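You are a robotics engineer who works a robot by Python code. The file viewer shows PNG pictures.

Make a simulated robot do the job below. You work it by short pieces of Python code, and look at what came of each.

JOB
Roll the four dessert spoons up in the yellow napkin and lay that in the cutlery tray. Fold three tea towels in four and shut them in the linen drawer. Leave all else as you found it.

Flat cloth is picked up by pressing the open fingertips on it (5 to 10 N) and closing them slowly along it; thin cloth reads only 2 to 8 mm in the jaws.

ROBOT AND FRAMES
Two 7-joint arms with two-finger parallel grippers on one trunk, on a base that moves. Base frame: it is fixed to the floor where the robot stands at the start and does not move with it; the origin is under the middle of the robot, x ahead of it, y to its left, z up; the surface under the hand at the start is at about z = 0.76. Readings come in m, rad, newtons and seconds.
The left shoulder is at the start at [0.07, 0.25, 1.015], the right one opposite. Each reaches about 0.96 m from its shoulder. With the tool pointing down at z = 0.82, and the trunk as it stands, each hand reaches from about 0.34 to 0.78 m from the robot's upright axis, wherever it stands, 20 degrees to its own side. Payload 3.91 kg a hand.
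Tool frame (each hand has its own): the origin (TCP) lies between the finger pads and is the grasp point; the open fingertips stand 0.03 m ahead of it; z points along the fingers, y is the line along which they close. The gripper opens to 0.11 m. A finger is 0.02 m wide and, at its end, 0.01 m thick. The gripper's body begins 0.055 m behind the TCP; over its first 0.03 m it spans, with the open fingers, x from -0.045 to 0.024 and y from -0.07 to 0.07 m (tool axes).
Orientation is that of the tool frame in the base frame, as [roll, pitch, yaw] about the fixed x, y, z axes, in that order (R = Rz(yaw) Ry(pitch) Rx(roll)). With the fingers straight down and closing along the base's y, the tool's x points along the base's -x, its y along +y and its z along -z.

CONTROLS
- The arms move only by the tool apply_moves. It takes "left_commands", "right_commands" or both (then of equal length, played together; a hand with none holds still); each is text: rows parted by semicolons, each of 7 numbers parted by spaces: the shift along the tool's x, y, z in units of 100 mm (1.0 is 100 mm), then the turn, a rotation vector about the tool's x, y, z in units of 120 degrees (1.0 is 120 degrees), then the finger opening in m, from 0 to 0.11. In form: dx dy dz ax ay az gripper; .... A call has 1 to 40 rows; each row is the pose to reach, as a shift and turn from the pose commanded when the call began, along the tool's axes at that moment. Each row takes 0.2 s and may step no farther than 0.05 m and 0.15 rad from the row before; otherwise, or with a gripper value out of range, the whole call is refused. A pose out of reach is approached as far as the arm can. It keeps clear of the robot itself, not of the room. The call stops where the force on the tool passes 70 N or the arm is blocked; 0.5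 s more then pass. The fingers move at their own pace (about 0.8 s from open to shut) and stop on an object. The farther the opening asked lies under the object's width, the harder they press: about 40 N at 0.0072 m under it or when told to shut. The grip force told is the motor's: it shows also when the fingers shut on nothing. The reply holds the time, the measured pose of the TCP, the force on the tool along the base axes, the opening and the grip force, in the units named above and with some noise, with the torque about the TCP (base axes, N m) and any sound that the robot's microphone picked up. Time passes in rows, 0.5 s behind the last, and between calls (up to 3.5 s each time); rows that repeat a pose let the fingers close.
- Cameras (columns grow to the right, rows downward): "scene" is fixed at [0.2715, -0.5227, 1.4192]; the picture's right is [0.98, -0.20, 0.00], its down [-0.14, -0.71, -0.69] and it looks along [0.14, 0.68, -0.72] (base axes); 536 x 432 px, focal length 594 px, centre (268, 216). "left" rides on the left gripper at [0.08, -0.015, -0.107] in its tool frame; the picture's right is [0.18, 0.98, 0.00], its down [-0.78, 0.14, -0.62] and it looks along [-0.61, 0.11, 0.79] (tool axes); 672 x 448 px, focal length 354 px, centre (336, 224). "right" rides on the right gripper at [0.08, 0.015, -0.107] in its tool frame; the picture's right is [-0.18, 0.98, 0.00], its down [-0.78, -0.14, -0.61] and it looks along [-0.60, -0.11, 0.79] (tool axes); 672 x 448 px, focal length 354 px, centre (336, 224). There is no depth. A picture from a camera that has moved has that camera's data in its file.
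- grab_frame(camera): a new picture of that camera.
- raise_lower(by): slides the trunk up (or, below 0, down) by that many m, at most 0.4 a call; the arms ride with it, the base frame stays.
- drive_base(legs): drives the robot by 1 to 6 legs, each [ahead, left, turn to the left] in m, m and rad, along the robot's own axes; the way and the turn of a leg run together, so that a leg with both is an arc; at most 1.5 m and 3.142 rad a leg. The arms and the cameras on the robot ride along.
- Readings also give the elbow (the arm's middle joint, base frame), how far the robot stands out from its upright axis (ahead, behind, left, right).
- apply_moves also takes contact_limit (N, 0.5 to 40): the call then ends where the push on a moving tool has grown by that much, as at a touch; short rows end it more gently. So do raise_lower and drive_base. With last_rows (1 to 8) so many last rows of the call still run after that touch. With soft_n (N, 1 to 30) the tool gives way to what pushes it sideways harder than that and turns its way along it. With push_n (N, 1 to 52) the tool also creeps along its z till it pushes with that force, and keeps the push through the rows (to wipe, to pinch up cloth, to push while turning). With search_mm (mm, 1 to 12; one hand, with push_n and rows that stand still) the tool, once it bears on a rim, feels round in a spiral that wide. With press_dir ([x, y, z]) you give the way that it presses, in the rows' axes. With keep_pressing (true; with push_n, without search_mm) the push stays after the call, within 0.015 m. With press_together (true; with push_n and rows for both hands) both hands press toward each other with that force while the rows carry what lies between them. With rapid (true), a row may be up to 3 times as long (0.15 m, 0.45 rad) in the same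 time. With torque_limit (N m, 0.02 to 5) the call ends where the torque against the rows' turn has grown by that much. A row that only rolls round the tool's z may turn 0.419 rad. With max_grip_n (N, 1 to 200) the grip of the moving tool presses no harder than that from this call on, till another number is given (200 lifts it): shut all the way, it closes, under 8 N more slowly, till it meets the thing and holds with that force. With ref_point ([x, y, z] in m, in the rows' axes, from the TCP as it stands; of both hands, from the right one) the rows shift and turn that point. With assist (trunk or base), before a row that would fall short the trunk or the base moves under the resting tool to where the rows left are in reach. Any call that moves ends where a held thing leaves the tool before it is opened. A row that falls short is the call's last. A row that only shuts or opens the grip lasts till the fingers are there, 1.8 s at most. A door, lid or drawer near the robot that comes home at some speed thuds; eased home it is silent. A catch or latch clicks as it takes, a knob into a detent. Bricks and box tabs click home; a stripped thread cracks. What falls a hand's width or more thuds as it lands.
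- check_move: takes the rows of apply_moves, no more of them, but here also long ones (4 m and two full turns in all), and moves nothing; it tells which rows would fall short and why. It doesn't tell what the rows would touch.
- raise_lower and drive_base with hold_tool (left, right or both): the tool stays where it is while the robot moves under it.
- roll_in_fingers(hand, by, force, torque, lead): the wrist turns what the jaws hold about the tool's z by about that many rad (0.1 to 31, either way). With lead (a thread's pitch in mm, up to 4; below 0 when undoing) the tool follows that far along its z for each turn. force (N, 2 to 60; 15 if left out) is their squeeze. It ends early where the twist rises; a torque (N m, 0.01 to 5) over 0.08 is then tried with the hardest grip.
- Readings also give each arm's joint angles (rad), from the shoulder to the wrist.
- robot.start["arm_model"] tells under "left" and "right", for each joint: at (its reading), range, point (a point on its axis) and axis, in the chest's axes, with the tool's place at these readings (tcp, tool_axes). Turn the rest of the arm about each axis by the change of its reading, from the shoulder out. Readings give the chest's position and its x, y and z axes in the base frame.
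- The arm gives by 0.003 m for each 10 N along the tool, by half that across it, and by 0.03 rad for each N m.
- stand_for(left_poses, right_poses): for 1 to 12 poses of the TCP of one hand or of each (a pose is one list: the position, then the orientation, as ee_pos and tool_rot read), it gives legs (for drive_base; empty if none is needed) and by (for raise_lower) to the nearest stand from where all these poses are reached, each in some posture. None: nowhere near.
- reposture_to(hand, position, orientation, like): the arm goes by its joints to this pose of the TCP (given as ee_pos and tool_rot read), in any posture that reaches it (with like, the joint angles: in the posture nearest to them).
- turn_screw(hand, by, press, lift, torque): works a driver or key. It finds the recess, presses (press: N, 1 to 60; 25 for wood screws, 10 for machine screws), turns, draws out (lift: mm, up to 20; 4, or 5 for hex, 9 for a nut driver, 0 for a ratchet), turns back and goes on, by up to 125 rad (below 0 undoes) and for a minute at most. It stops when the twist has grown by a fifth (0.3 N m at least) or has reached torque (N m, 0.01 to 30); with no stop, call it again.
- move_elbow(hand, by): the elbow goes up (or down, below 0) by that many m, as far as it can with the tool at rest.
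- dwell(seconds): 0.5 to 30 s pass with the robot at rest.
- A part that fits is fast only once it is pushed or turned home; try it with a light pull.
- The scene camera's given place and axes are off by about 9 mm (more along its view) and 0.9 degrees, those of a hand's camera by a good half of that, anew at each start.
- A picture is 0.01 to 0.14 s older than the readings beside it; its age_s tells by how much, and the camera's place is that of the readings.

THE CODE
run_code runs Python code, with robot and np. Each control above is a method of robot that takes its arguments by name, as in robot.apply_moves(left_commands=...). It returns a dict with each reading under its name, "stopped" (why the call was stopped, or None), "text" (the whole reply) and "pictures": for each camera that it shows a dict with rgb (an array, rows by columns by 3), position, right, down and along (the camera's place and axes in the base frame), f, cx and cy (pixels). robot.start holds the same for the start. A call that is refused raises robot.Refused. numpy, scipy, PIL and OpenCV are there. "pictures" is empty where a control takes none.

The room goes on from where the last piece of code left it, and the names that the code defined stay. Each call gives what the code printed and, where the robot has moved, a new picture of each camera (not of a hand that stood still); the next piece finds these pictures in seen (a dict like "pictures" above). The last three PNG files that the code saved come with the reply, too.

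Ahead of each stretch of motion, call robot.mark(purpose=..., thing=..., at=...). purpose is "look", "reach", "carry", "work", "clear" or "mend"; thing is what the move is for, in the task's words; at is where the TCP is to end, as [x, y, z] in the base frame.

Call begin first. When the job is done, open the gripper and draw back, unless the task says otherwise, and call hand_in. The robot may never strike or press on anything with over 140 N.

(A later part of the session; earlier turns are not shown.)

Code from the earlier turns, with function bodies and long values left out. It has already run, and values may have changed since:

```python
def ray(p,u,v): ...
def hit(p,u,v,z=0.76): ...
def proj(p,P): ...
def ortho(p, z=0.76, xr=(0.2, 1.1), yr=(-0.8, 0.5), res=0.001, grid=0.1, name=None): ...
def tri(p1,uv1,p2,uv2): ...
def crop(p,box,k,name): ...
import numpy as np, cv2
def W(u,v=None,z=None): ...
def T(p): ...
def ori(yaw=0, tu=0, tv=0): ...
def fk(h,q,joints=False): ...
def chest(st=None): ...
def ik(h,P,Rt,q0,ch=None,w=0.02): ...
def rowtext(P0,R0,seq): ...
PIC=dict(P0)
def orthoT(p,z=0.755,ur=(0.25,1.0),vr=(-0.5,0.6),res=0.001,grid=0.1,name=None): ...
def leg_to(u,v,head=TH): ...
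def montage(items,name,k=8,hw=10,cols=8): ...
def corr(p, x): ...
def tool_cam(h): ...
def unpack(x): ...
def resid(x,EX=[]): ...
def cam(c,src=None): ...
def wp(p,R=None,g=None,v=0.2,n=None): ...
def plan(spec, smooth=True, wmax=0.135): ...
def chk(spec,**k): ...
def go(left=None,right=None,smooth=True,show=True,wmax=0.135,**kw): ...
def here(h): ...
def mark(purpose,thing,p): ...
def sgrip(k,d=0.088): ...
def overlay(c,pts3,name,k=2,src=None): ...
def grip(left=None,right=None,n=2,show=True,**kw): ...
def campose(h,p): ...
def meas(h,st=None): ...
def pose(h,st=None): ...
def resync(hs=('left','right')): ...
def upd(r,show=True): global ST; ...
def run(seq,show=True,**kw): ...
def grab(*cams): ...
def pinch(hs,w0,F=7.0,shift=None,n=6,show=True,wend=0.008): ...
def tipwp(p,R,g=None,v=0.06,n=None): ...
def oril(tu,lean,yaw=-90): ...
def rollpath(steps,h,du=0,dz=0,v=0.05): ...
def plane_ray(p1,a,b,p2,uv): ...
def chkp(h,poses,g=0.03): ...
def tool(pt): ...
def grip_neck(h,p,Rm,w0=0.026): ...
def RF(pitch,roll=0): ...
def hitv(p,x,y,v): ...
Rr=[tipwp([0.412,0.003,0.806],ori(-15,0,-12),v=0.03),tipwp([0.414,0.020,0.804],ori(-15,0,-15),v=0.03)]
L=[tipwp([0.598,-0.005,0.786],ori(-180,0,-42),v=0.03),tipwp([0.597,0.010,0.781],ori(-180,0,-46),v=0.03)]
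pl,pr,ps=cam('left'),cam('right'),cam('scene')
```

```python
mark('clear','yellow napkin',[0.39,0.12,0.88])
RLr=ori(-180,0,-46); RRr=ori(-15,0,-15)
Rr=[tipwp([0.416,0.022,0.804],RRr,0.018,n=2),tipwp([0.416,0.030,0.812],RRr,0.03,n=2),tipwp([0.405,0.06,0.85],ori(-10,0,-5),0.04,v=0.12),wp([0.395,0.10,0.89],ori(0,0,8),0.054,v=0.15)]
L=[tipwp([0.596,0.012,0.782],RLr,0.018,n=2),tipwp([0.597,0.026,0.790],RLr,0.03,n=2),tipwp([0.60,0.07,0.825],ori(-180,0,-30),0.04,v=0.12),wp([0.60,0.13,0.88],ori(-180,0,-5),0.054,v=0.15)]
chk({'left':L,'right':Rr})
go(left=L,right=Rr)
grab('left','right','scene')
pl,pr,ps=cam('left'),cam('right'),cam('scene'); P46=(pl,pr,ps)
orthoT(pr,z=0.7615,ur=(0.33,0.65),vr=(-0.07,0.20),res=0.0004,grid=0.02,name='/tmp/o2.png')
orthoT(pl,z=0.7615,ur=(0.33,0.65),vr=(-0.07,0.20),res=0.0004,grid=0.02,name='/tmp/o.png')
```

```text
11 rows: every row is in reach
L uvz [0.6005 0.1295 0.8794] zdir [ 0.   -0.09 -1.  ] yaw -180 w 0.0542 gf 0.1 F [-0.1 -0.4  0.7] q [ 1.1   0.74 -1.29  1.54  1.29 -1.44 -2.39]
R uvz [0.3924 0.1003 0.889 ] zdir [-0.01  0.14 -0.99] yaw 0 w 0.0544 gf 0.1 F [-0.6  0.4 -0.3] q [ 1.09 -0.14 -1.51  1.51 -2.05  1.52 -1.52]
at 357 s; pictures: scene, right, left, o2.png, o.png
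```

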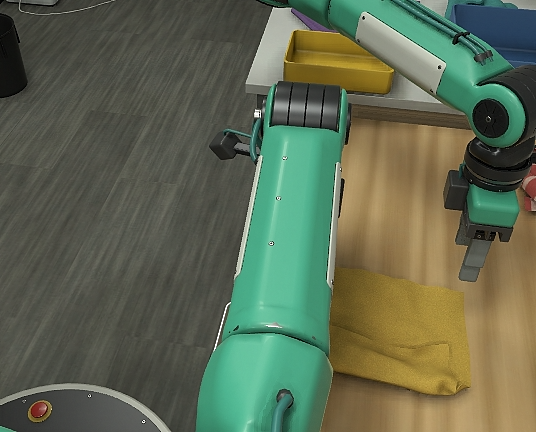

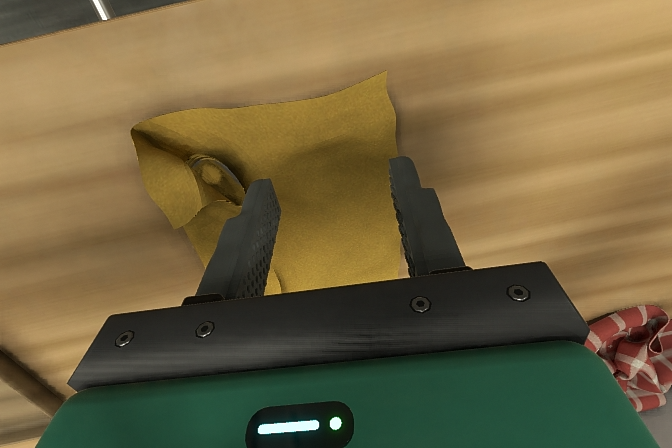

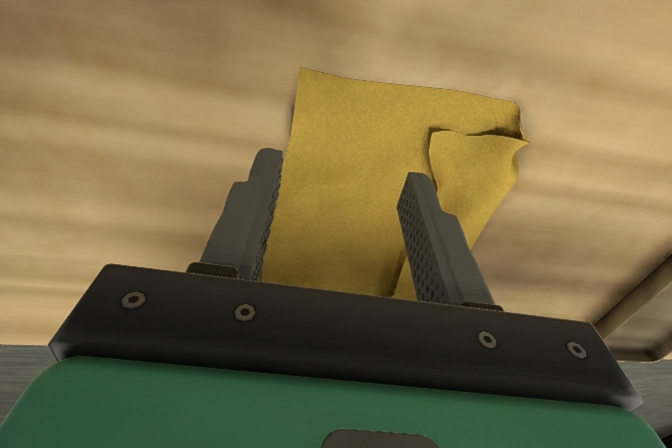

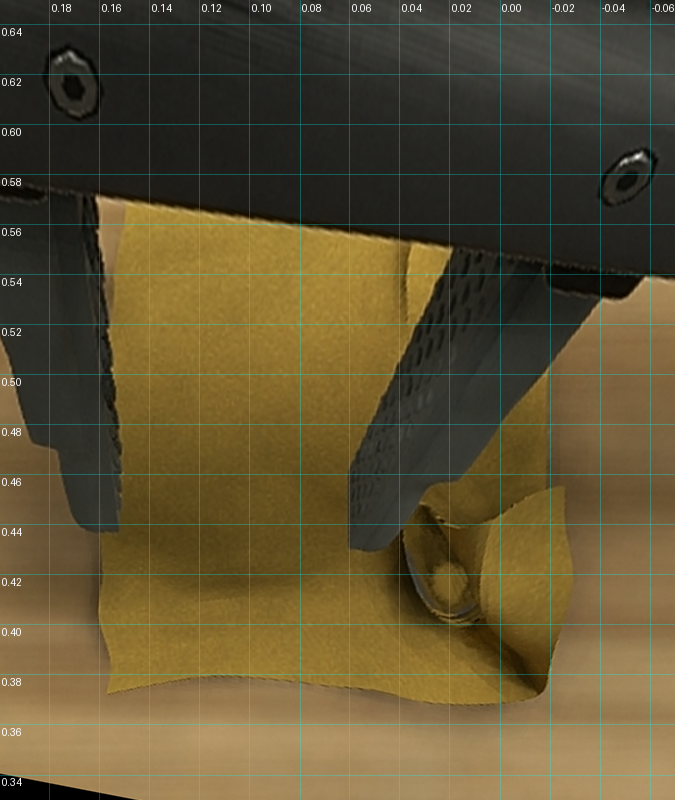

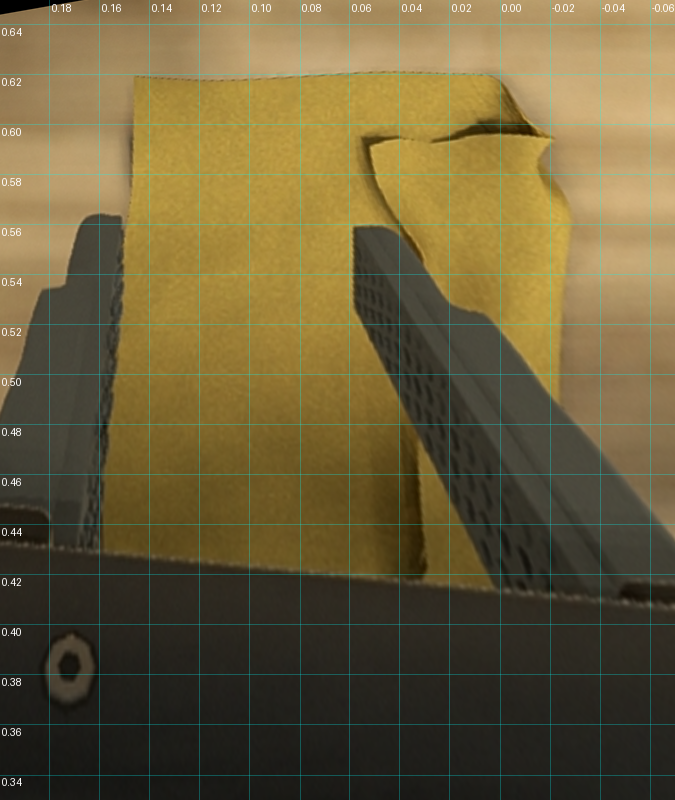

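```python
mark('reach','yellow napkin',[0.388,0.128,0.79])
w0=0.049
pR=[0.388,0.1275,0.7935]; pL=[0.607,0.117,0.7935]
go(left=[wp([pL[0],pL[1],0.815],ori(-180),w0,v=0.15),wp(pL,ori(-180),w0,v=0.06)],right=[wp([pR[0],pR[1],0.815],ori(0),w0,v=0.15),wp(pR,ori(0),w0,v=0.06)],show=False)
pinch(['left','right'],w0,F=7,shift={'right':[0,-0.014,0],'left':[0,-0.014,0]},n=5)
grab('left','right','scene')
```

```text
L uvz [0.6076 0.1032 0.7917] zdir [ 0.01 -0.   -1.  ] yaw -180 w 0.002 gf 40.4 F [0.1 2.2 6.7] q [ 1.04  0.61 -1.39  1.38  1.16 -1.36 -2.37]
R uvz [0.3854 0.1153 0.7906] zdir [-0.01  0.   -1.  ] yaw 0 w 0.002 gf 40.0 F [-0.1  1.6  6.8] q [ 1.02 -0.25 -1.66  1.26 -2.1   1.46 -1.57]
at 361 s; pictures: scene, right, left
```

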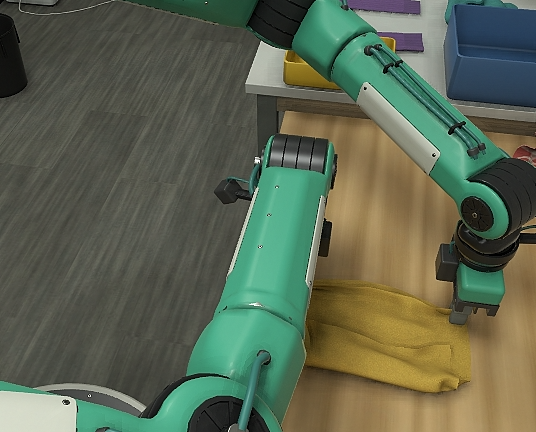

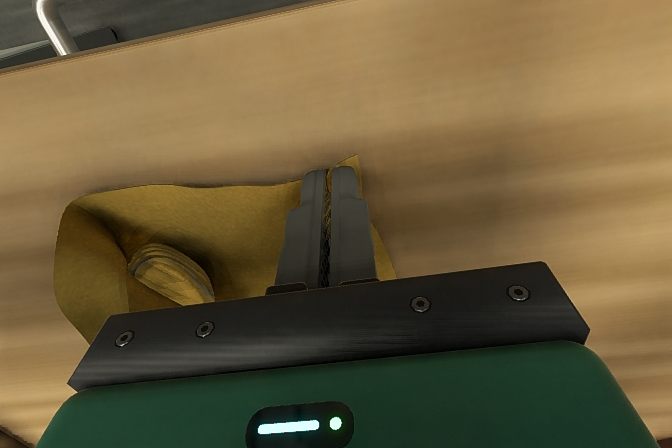

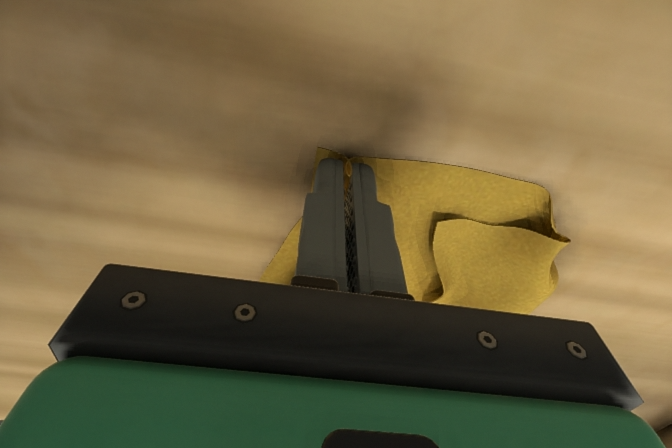

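```python
pl,pr,ps=cam('left'),cam('right'),cam('scene'); P47=(pl,pr,ps)
crop(pr,(40,140,400,360),3,'/tmp/a.png')
pr0=P46[1]
print('stack lower rim', T(hit(pr,214,290,0.765)), 'near fold', T(hit(pr,75,200,0.765)))
print('tips', [T(hit(pr,x,y,z)) for x,y,z in [(131,266,0.785),(150,243,0.778)]])
print('far', [T(hit(pl,x,y,z)) for x,y,z in [(437,220,0.768),(545,186,0.762),(570,240,0.775)]])
orthoT(pr,z=0.775,ur=(0.35,0.50),vr=(-0.04,0.13),res=0.0002,grid=0.02,name='/tmp/o2.png')
orthoT(ps,z=0.775,ur=(0.40,0.66),vr=(-0.08,0.18),res=0.0003,grid=0.02,name='/tmp/o.png')
```

```text
stack lower rim [0.4389 0.0341 0.765 ] near fold [ 0.3679 -0.0063  0.765 ]
tips [array([0.3961, 0.0162, 0.785 ]), array([0.3896, 0.0261, 0.778 ])]
far [array([0.6004, 0.0565, 0.768 ]), array([0.6231, 0.0132, 0.762 ]), array([ 0.6053, -0.0029,  0.775 ])]
at 361 s; pictures: a.png, o2.png, o.png
```

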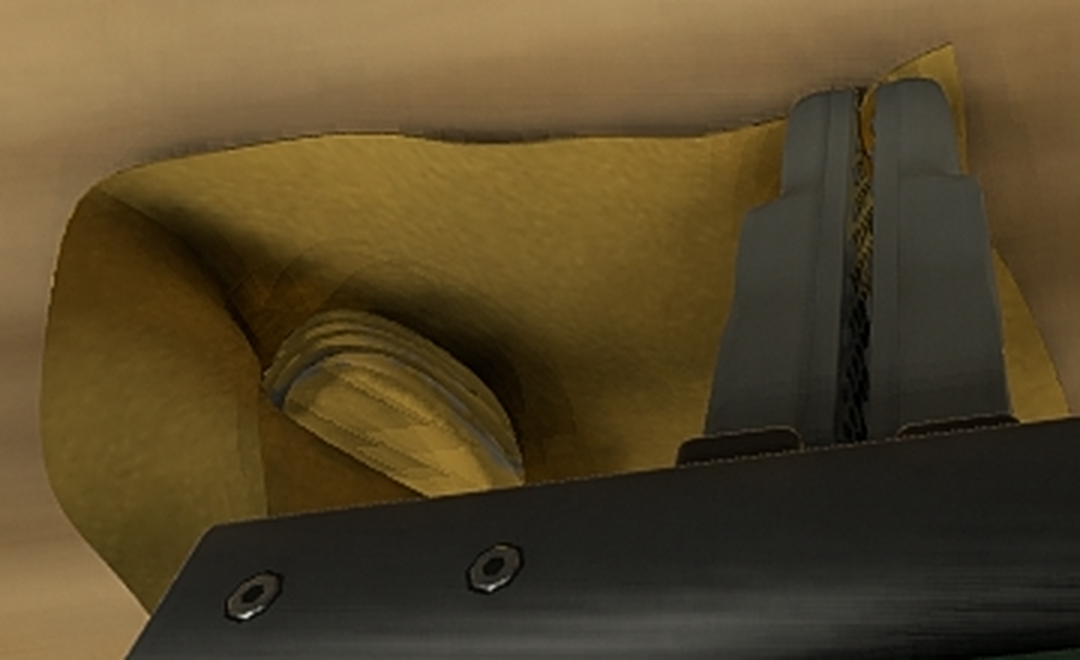

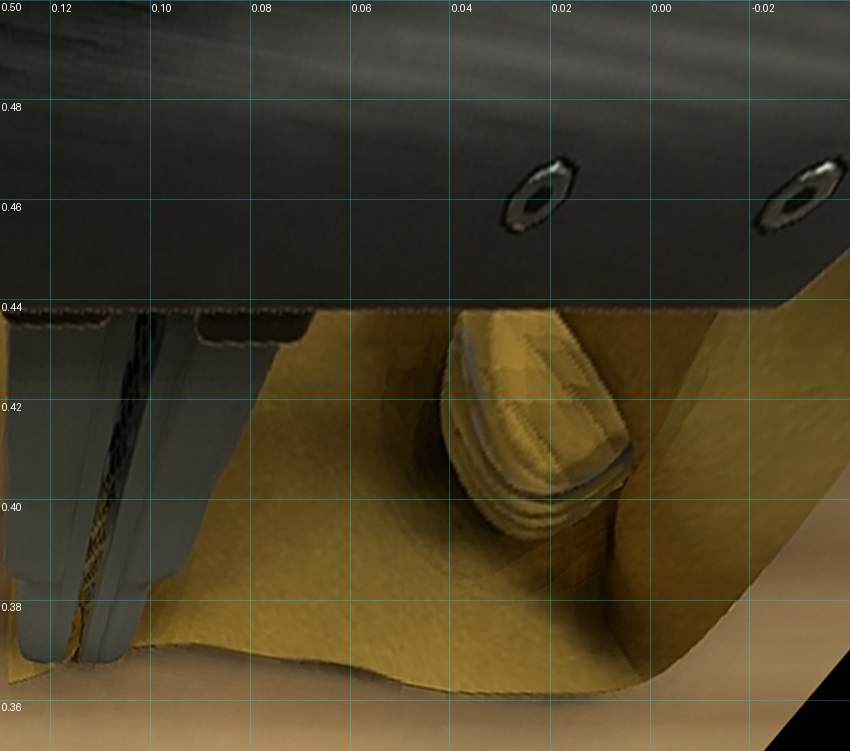

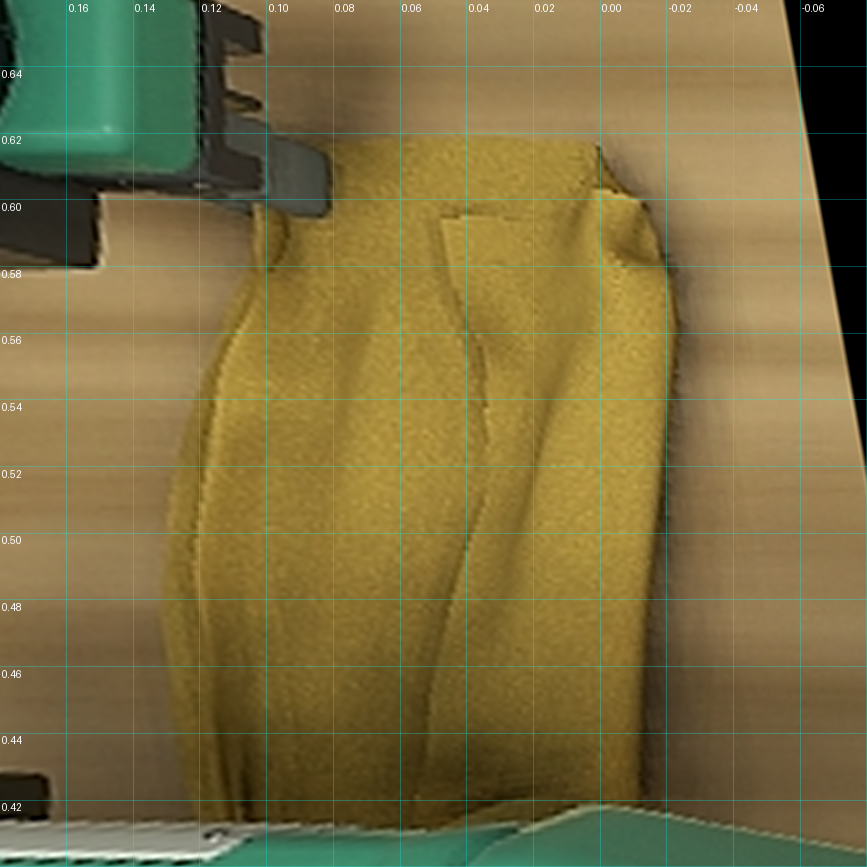

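```python
mark('work','yellow napkin',[0.386,-0.035,0.825])
Rr=[tipwp([0.386,0.108,0.785],ori(0,0,3),v=0.06),tipwp([0.386,0.085,0.818],ori(0,0,10),v=0.07),tipwp([0.387,0.05,0.830],ori(0,0,20),v=0.07),tipwp([0.387,0.018,0.824],ori(0,0,31),v=0.06),tipwp([0.387,-0.012,0.806],ori(0,0,42),v=0.05)]
L=[tipwp([0.607,0.097,0.783],ori(-180,0,2),v=0.06),tipwp([0.607,0.075,0.808],ori(-180,0,7),v=0.07),tipwp([0.606,0.042,0.815],ori(-180,0,14),v=0.07),tipwp([0.606,0.010,0.807],ori(-180,0,21),v=0.06),tipwp([0.606,-0.018,0.790],ori(-180,0,28),v=0.05)]
chk({'left':L,'right':Rr})
```

```text
19 rows: every row is in reach
at 361 s; pictures: scene
```

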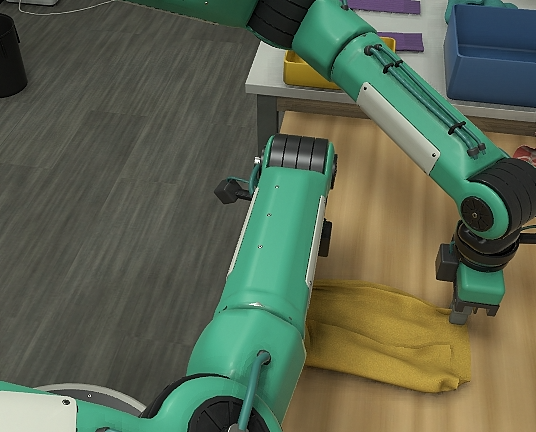

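```python
go(left=L,right=Rr,wmax=0.12)
grab('left','right','scene')
pl,pr,ps=cam('left'),cam('right'),cam('scene')
crop(ps,(270,270,500,432),4,'/tmp/b.png')
```

```text
L uvz [ 0.6062 -0.0333  0.8133] zdir [-0.01  0.47 -0.88] yaw 180 w 0.002 gf 40.1 F [ 0.7  0.4 -0.3] q [ 1.16  0.17 -1.58  1.16  0.98 -1.76 -2.11]
R uvz [ 0.3857 -0.0319  0.8265] zdir [-0.    0.66 -0.75] yaw 0 w 0.0022 gf 40.2 F [0.5 0.4 0.3] q [ 0.83  0.43 -1.48  1.89 -2.15  0.84 -1.76]
at 366 s; pictures: scene, right, left, b.png
```

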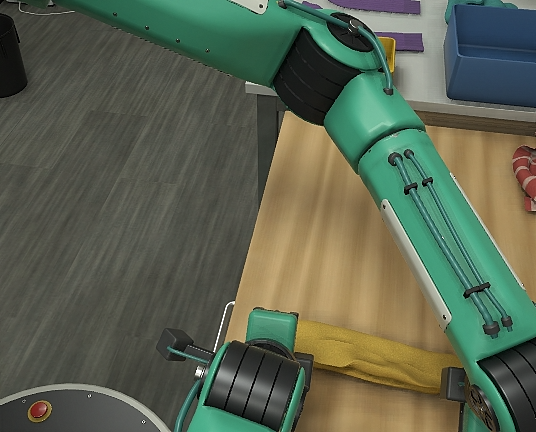

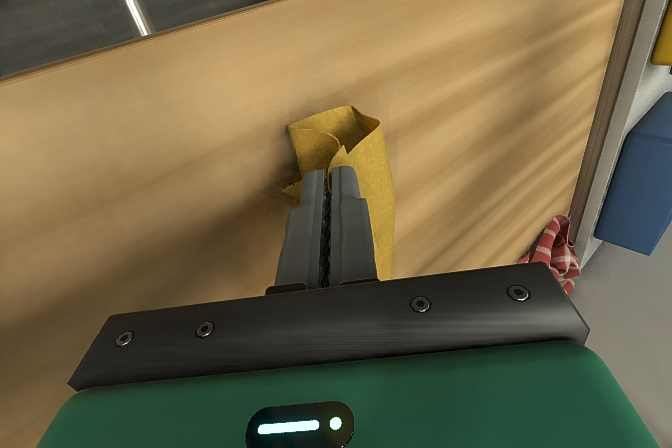

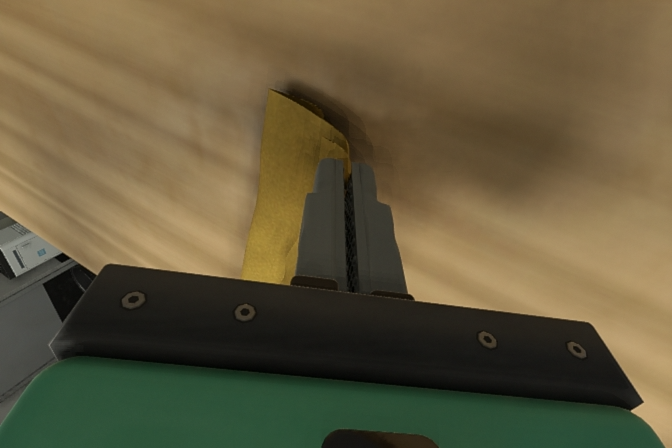

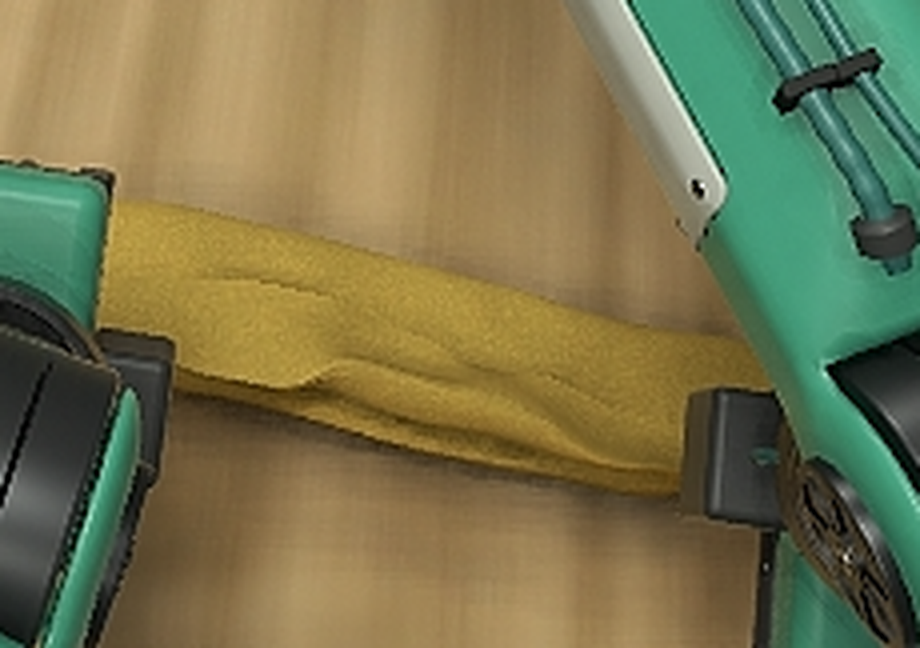

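```python
RRr=ori(0,0,45); RLr=ori(-180,0,30)
Rr=[tipwp([0.387,-0.024,0.797],RRr,v=0.04)]
L=[tipwp([0.606,-0.031,0.779],RLr,v=0.04)]
go(left=L,right=Rr,show=False)
mark('clear','yellow napkin',[0.375,0.0,0.87])
Rr=[tipwp([0.387,-0.026,0.797],RRr,0.018,n=2),tipwp([0.387,-0.040,0.797],RRr,0.03,n=2),tipwp([0.383,-0.06,0.825],ori(0,0,38),0.04,v=0.1),wp([0.37,-0.01,0.885],ori(0,0,8),0.07,v=0.12)]
L=[tipwp([0.606,-0.033,0.779],RLr,0.018,n=2),tipwp([0.606,-0.047,0.780],RLr,0.03,n=2),tipwp([0.61,-0.06,0.815],ori(-180,0,24),0.04,v=0.1),wp([0.625,-0.01,0.875],ori(-180,0,0),0.07,v=0.12)]
go(left=L,right=Rr)
grab('left','right','scene')
pl,pr,ps=cam('left'),cam('right'),cam('scene'); P48=(pl,pr,ps)
crop(pr,(220,40,460,300),4,'/tmp/a.png')
crop(pl,(220,40,460,300),4,'/tmp/b.png')
```

```text
L uvz [ 0.6243 -0.0087  0.8741] zdir [ 0.  0. -1.] yaw 180 w 0.0702 gf 0.2 F [ 0.7  0.6 -0.6] q [ 1.14  0.42 -1.34  1.38  1.18 -1.54 -2.23]
R uvz [ 0.3708 -0.0093  0.8858] zdir [-0.    0.14 -0.99] yaw -0 w 0.07 gf 0.0 F [ 0.3 -0.4  0.3] q [ 1.11  0.13 -1.56  1.85 -2.05  1.5  -1.44]
at 370 s; pictures: scene, right, left, a.png, b.png
```

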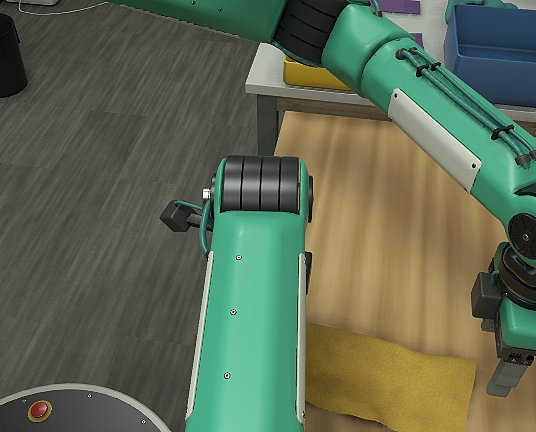

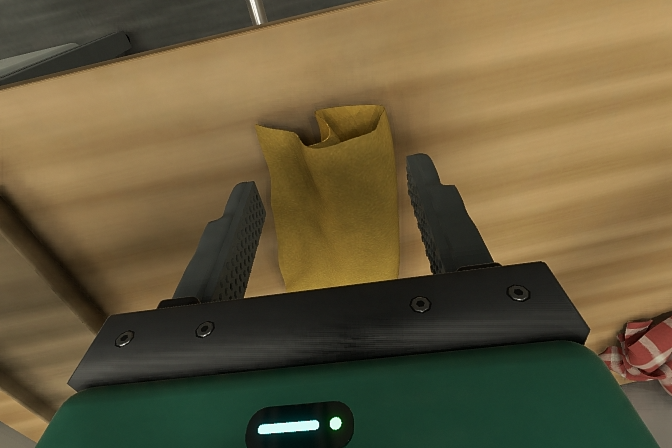

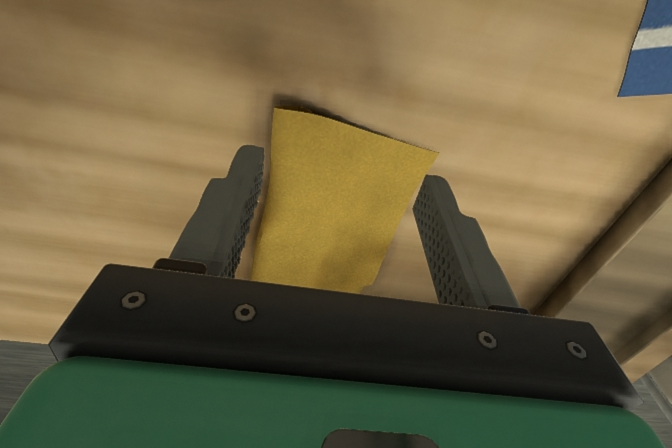

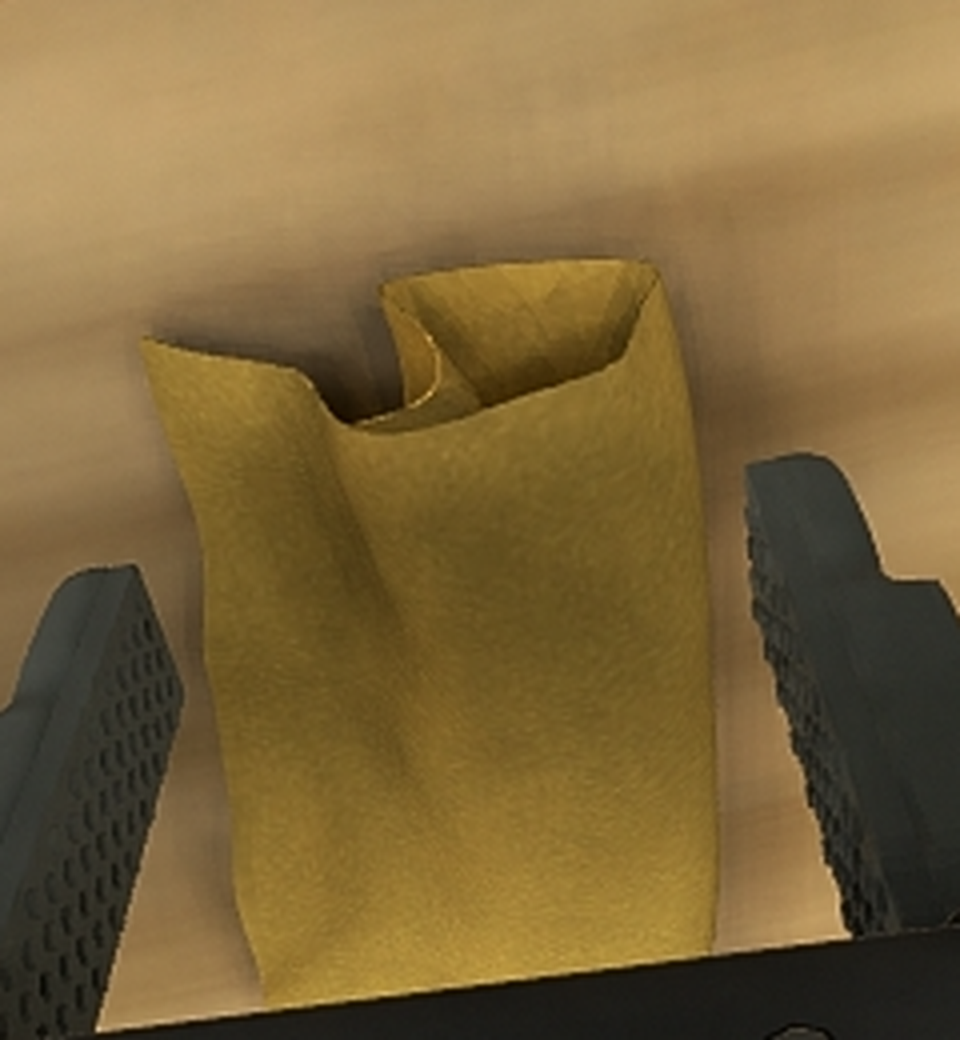

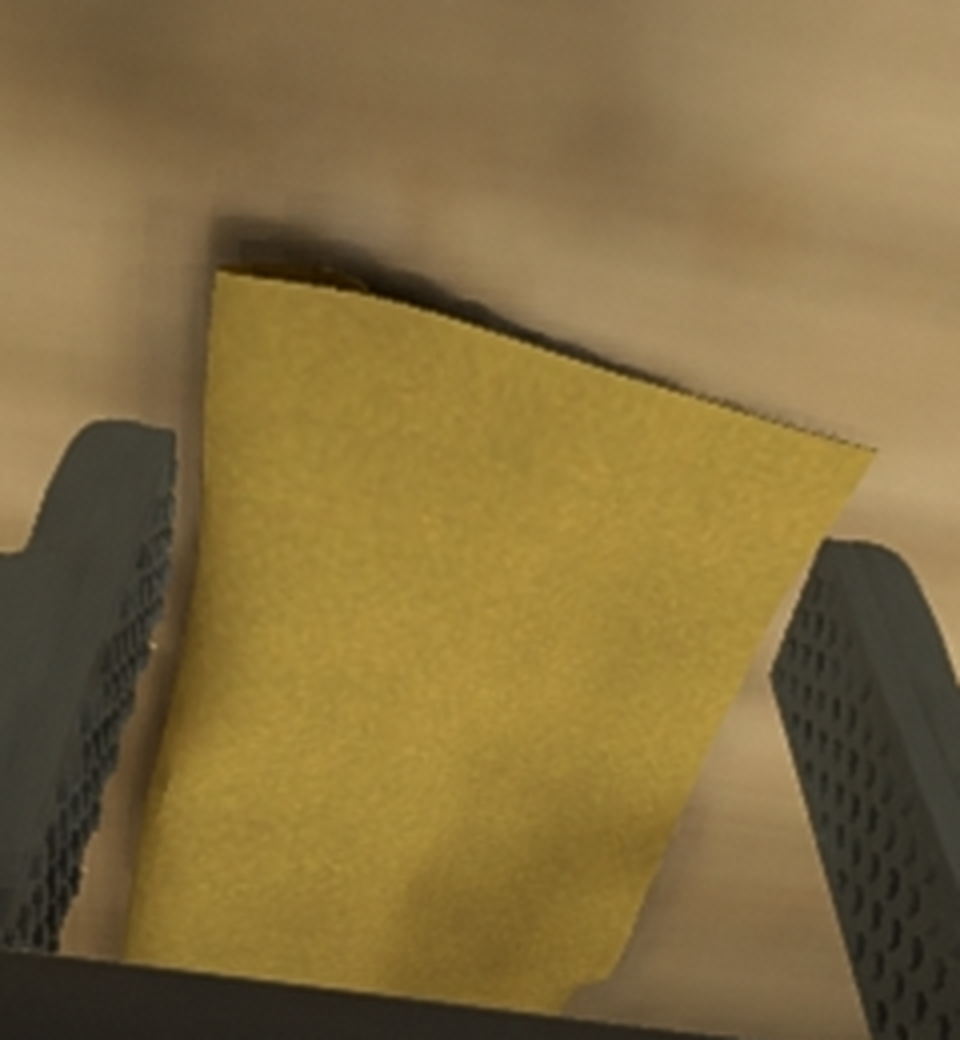

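```python
orthoT(pr,z=0.762,ur=(0.33,0.56),vr=(-0.11,0.08),res=0.00025,grid=0.02,name='/tmp/o2.png')
orthoT(pl,z=0.762,ur=(0.46,0.66),vr=(-0.11,0.08),res=0.00025,grid=0.02,name='/tmp/o.png')
orthoT(ps,z=0.762,ur=(0.40,0.66),vr=(-0.11,0.08),res=0.00025,grid=0.02,name='/tmp/o3.png')
pr1=P47[1]
for a,b in [((274,108),(475,361))]:
    r_=tri(pl,a,ps,b); print(T(r_[0]),r_[1])
```

```text
[0.624  0.0302 0.7749] 2.0564850420798867e-05
at 370 s; pictures: o2.png, o.png, o3.png
```

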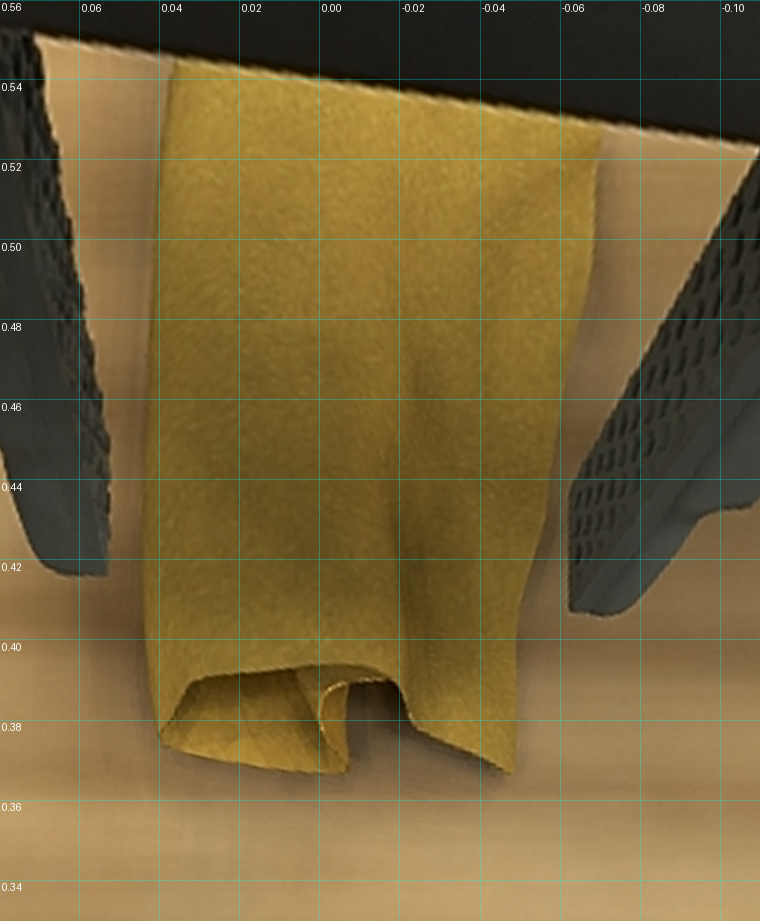

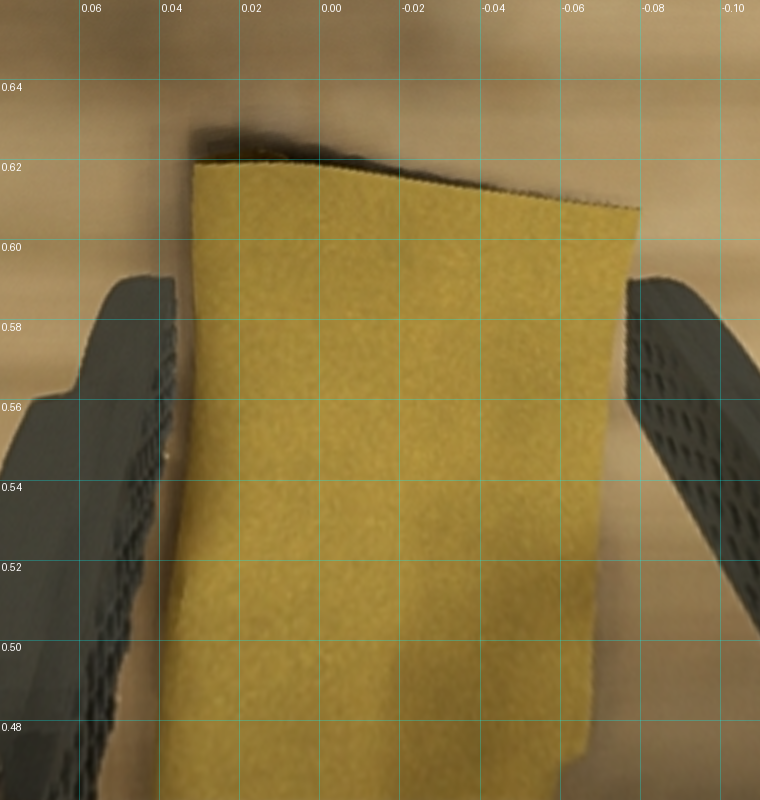

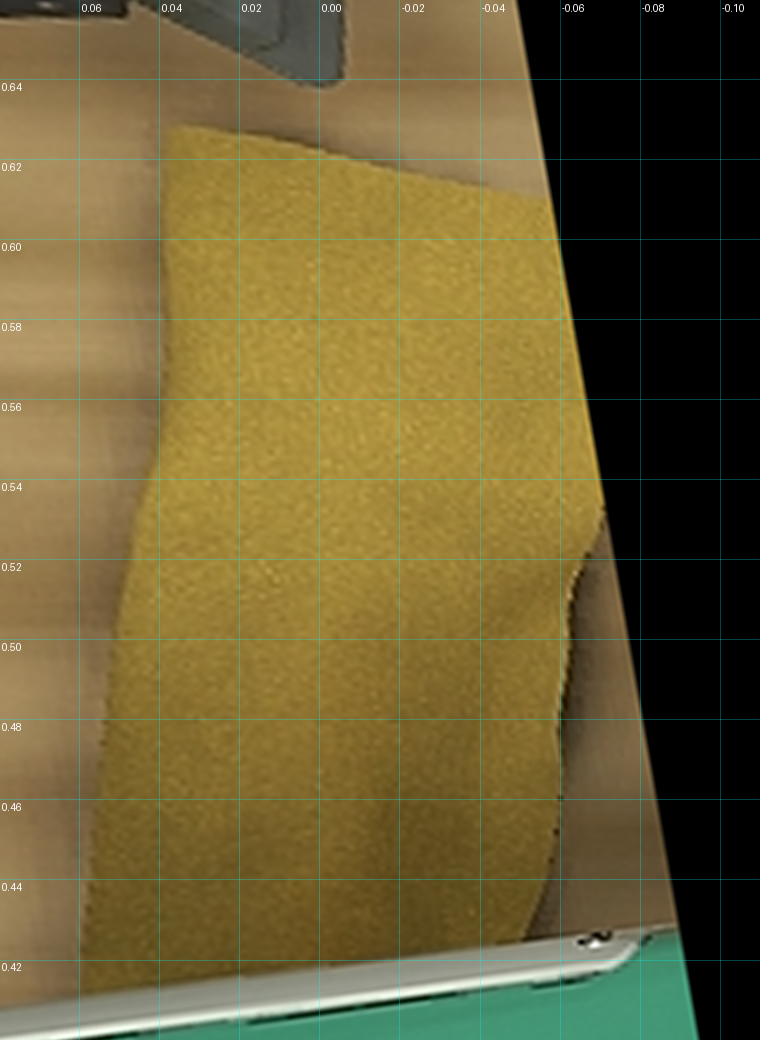

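```python
mark('reach','rolled napkin',[0.378,0.015,0.7925])
pR=[0.378,0.0145,0.7928]; pL=[0.609,0.006,0.7925]
go(left=[wp([pL[0],pL[1],0.83],ori(-180),0.062,v=0.12),wp(pL,ori(-180),0.062,v=0.05)],right=[wp([pR[0],pR[1],0.845],ori(0),0.066,v=0.12),wp(pR,ori(0),0.066,v=0.05)])
grab('left','right','scene')
pl,pr,ps=cam('left'),cam('right'),cam('scene')
crop(pr,(200,60,460,300),4,'/tmp/a.png')
crop(pl,(210,60,470,300),4,'/tmp/b.png')
```

```text
L uvz [0.6089 0.0059 0.7911] zdir [ 0. -0. -1.] yaw 180 w 0.0618 gf 0.0 F [0.5 0.2 0.4] q [ 1.03  0.43 -1.38  1.33  1.11 -1.42 -2.26]
R uvz [0.3793 0.0122 0.7929] zdir [ 0. -0. -1.] yaw -0 w 0.0666 gf 0.1 F [ 0.5 -1.1 -0.4] q [ 1.04  0.01 -1.69  1.59 -2.11  1.48 -1.5 ]
at 373 s; pictures: scene, right, left, a.png, b.png
```

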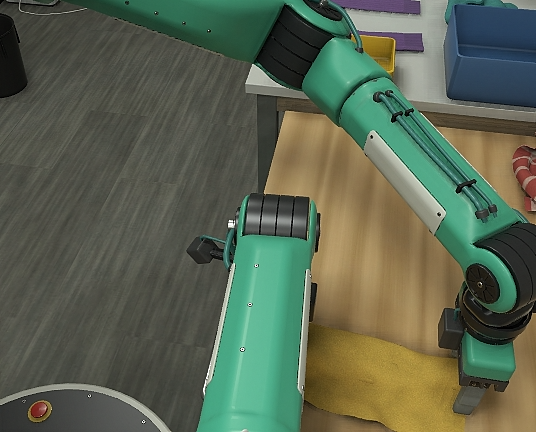

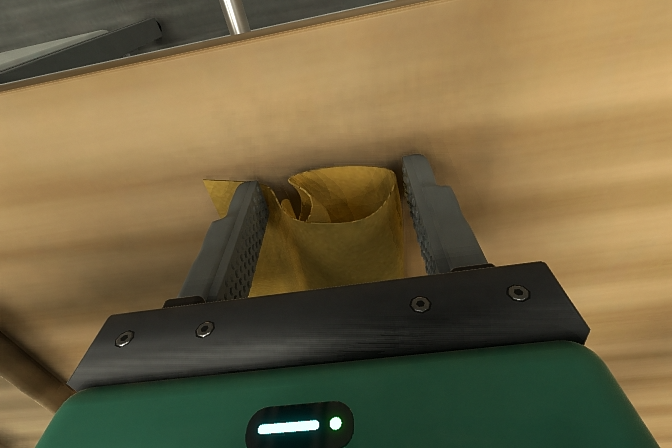

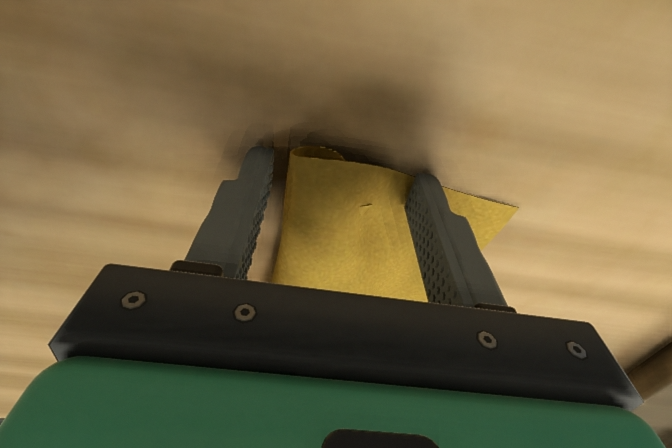

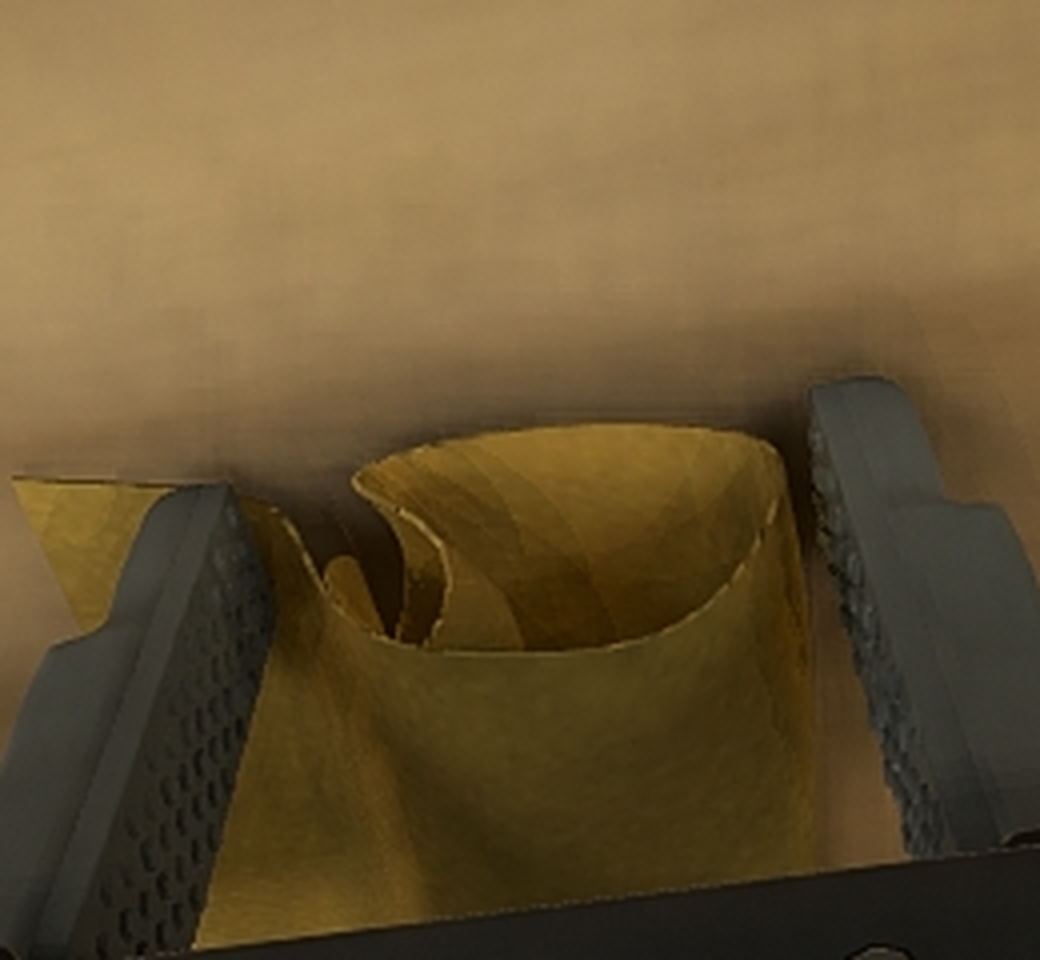

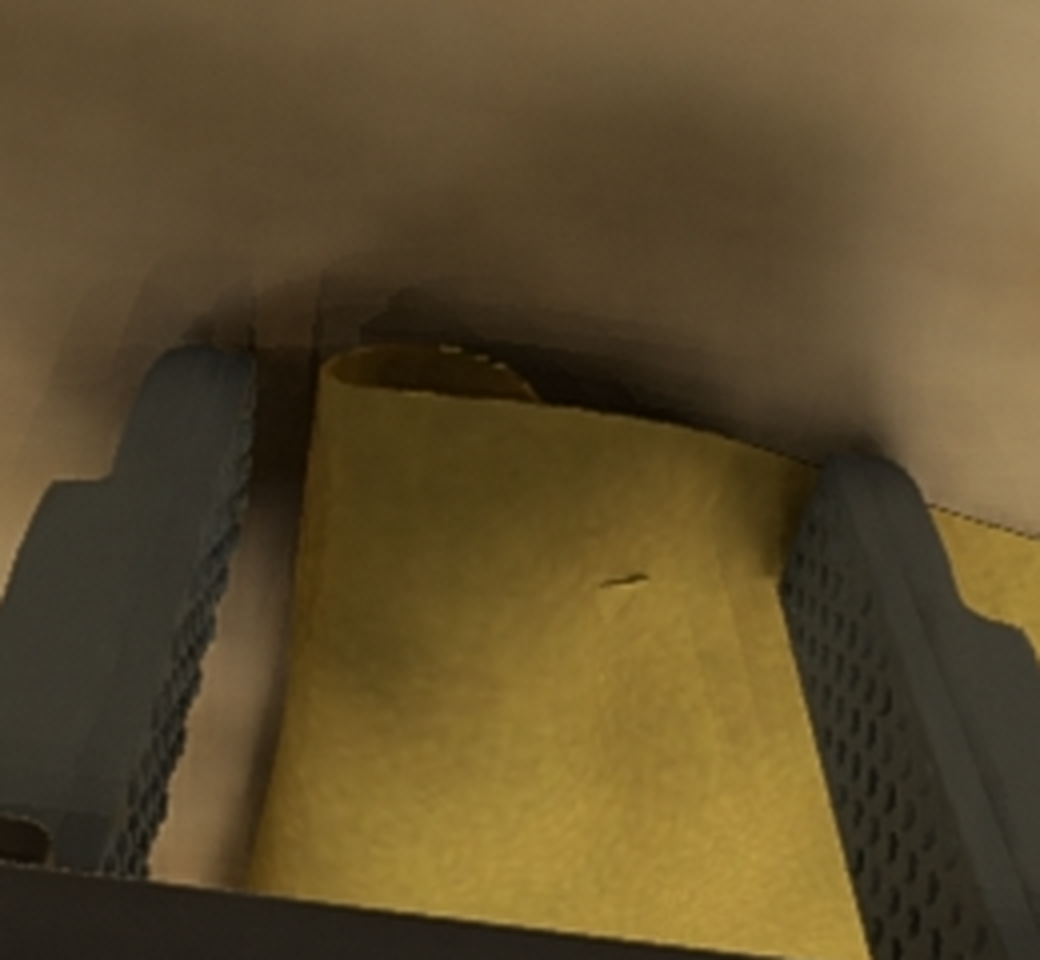

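```python
qR=[0.379,0.0145,0.7928]; qL=[0.609,0.002,0.7925]
go(left=[wp(qL,ori(-180),0.016,n=6),wp(qL,ori(-180),0.0,n=2),wp(qL,ori(-180),0.0,n=3)],right=[wp(qR,ori(0),0.016,n=6),wp(qR,ori(0),0.0,n=2),wp(qR,ori(0),0.0,n=3)],max_grip_n=15,smooth=False)
grab('left','right','scene')
pl,pr,ps=cam('left'),cam('right'),cam('scene')
crop(pr,(200,60,460,300),4,'/tmp/a.png')
crop(pl,(210,60,470,300),4,'/tmp/b.png')
crop(ps,(280,290,520,432),4,'/tmp/c.png')
```

```text
L uvz [0.6084 0.0025 0.7923] zdir [ 0.  0. -1.] yaw 180 w 0.003 gf 17.6 F [0.7 0.4 0.2] q [ 1.04  0.42 -1.38  1.32  1.1  -1.42 -2.26]
R uvz [0.3801 0.0148 0.7924] zdir [-0. -0. -1.] yaw 0 w 0.004 gf 16.7 F [-1.1  0.1 -0.6] q [ 1.04  0.   -1.69  1.58 -2.1   1.48 -1.5 ]
at 388 s; pictures: scene, right, left, a.png, b.png, c.png
```

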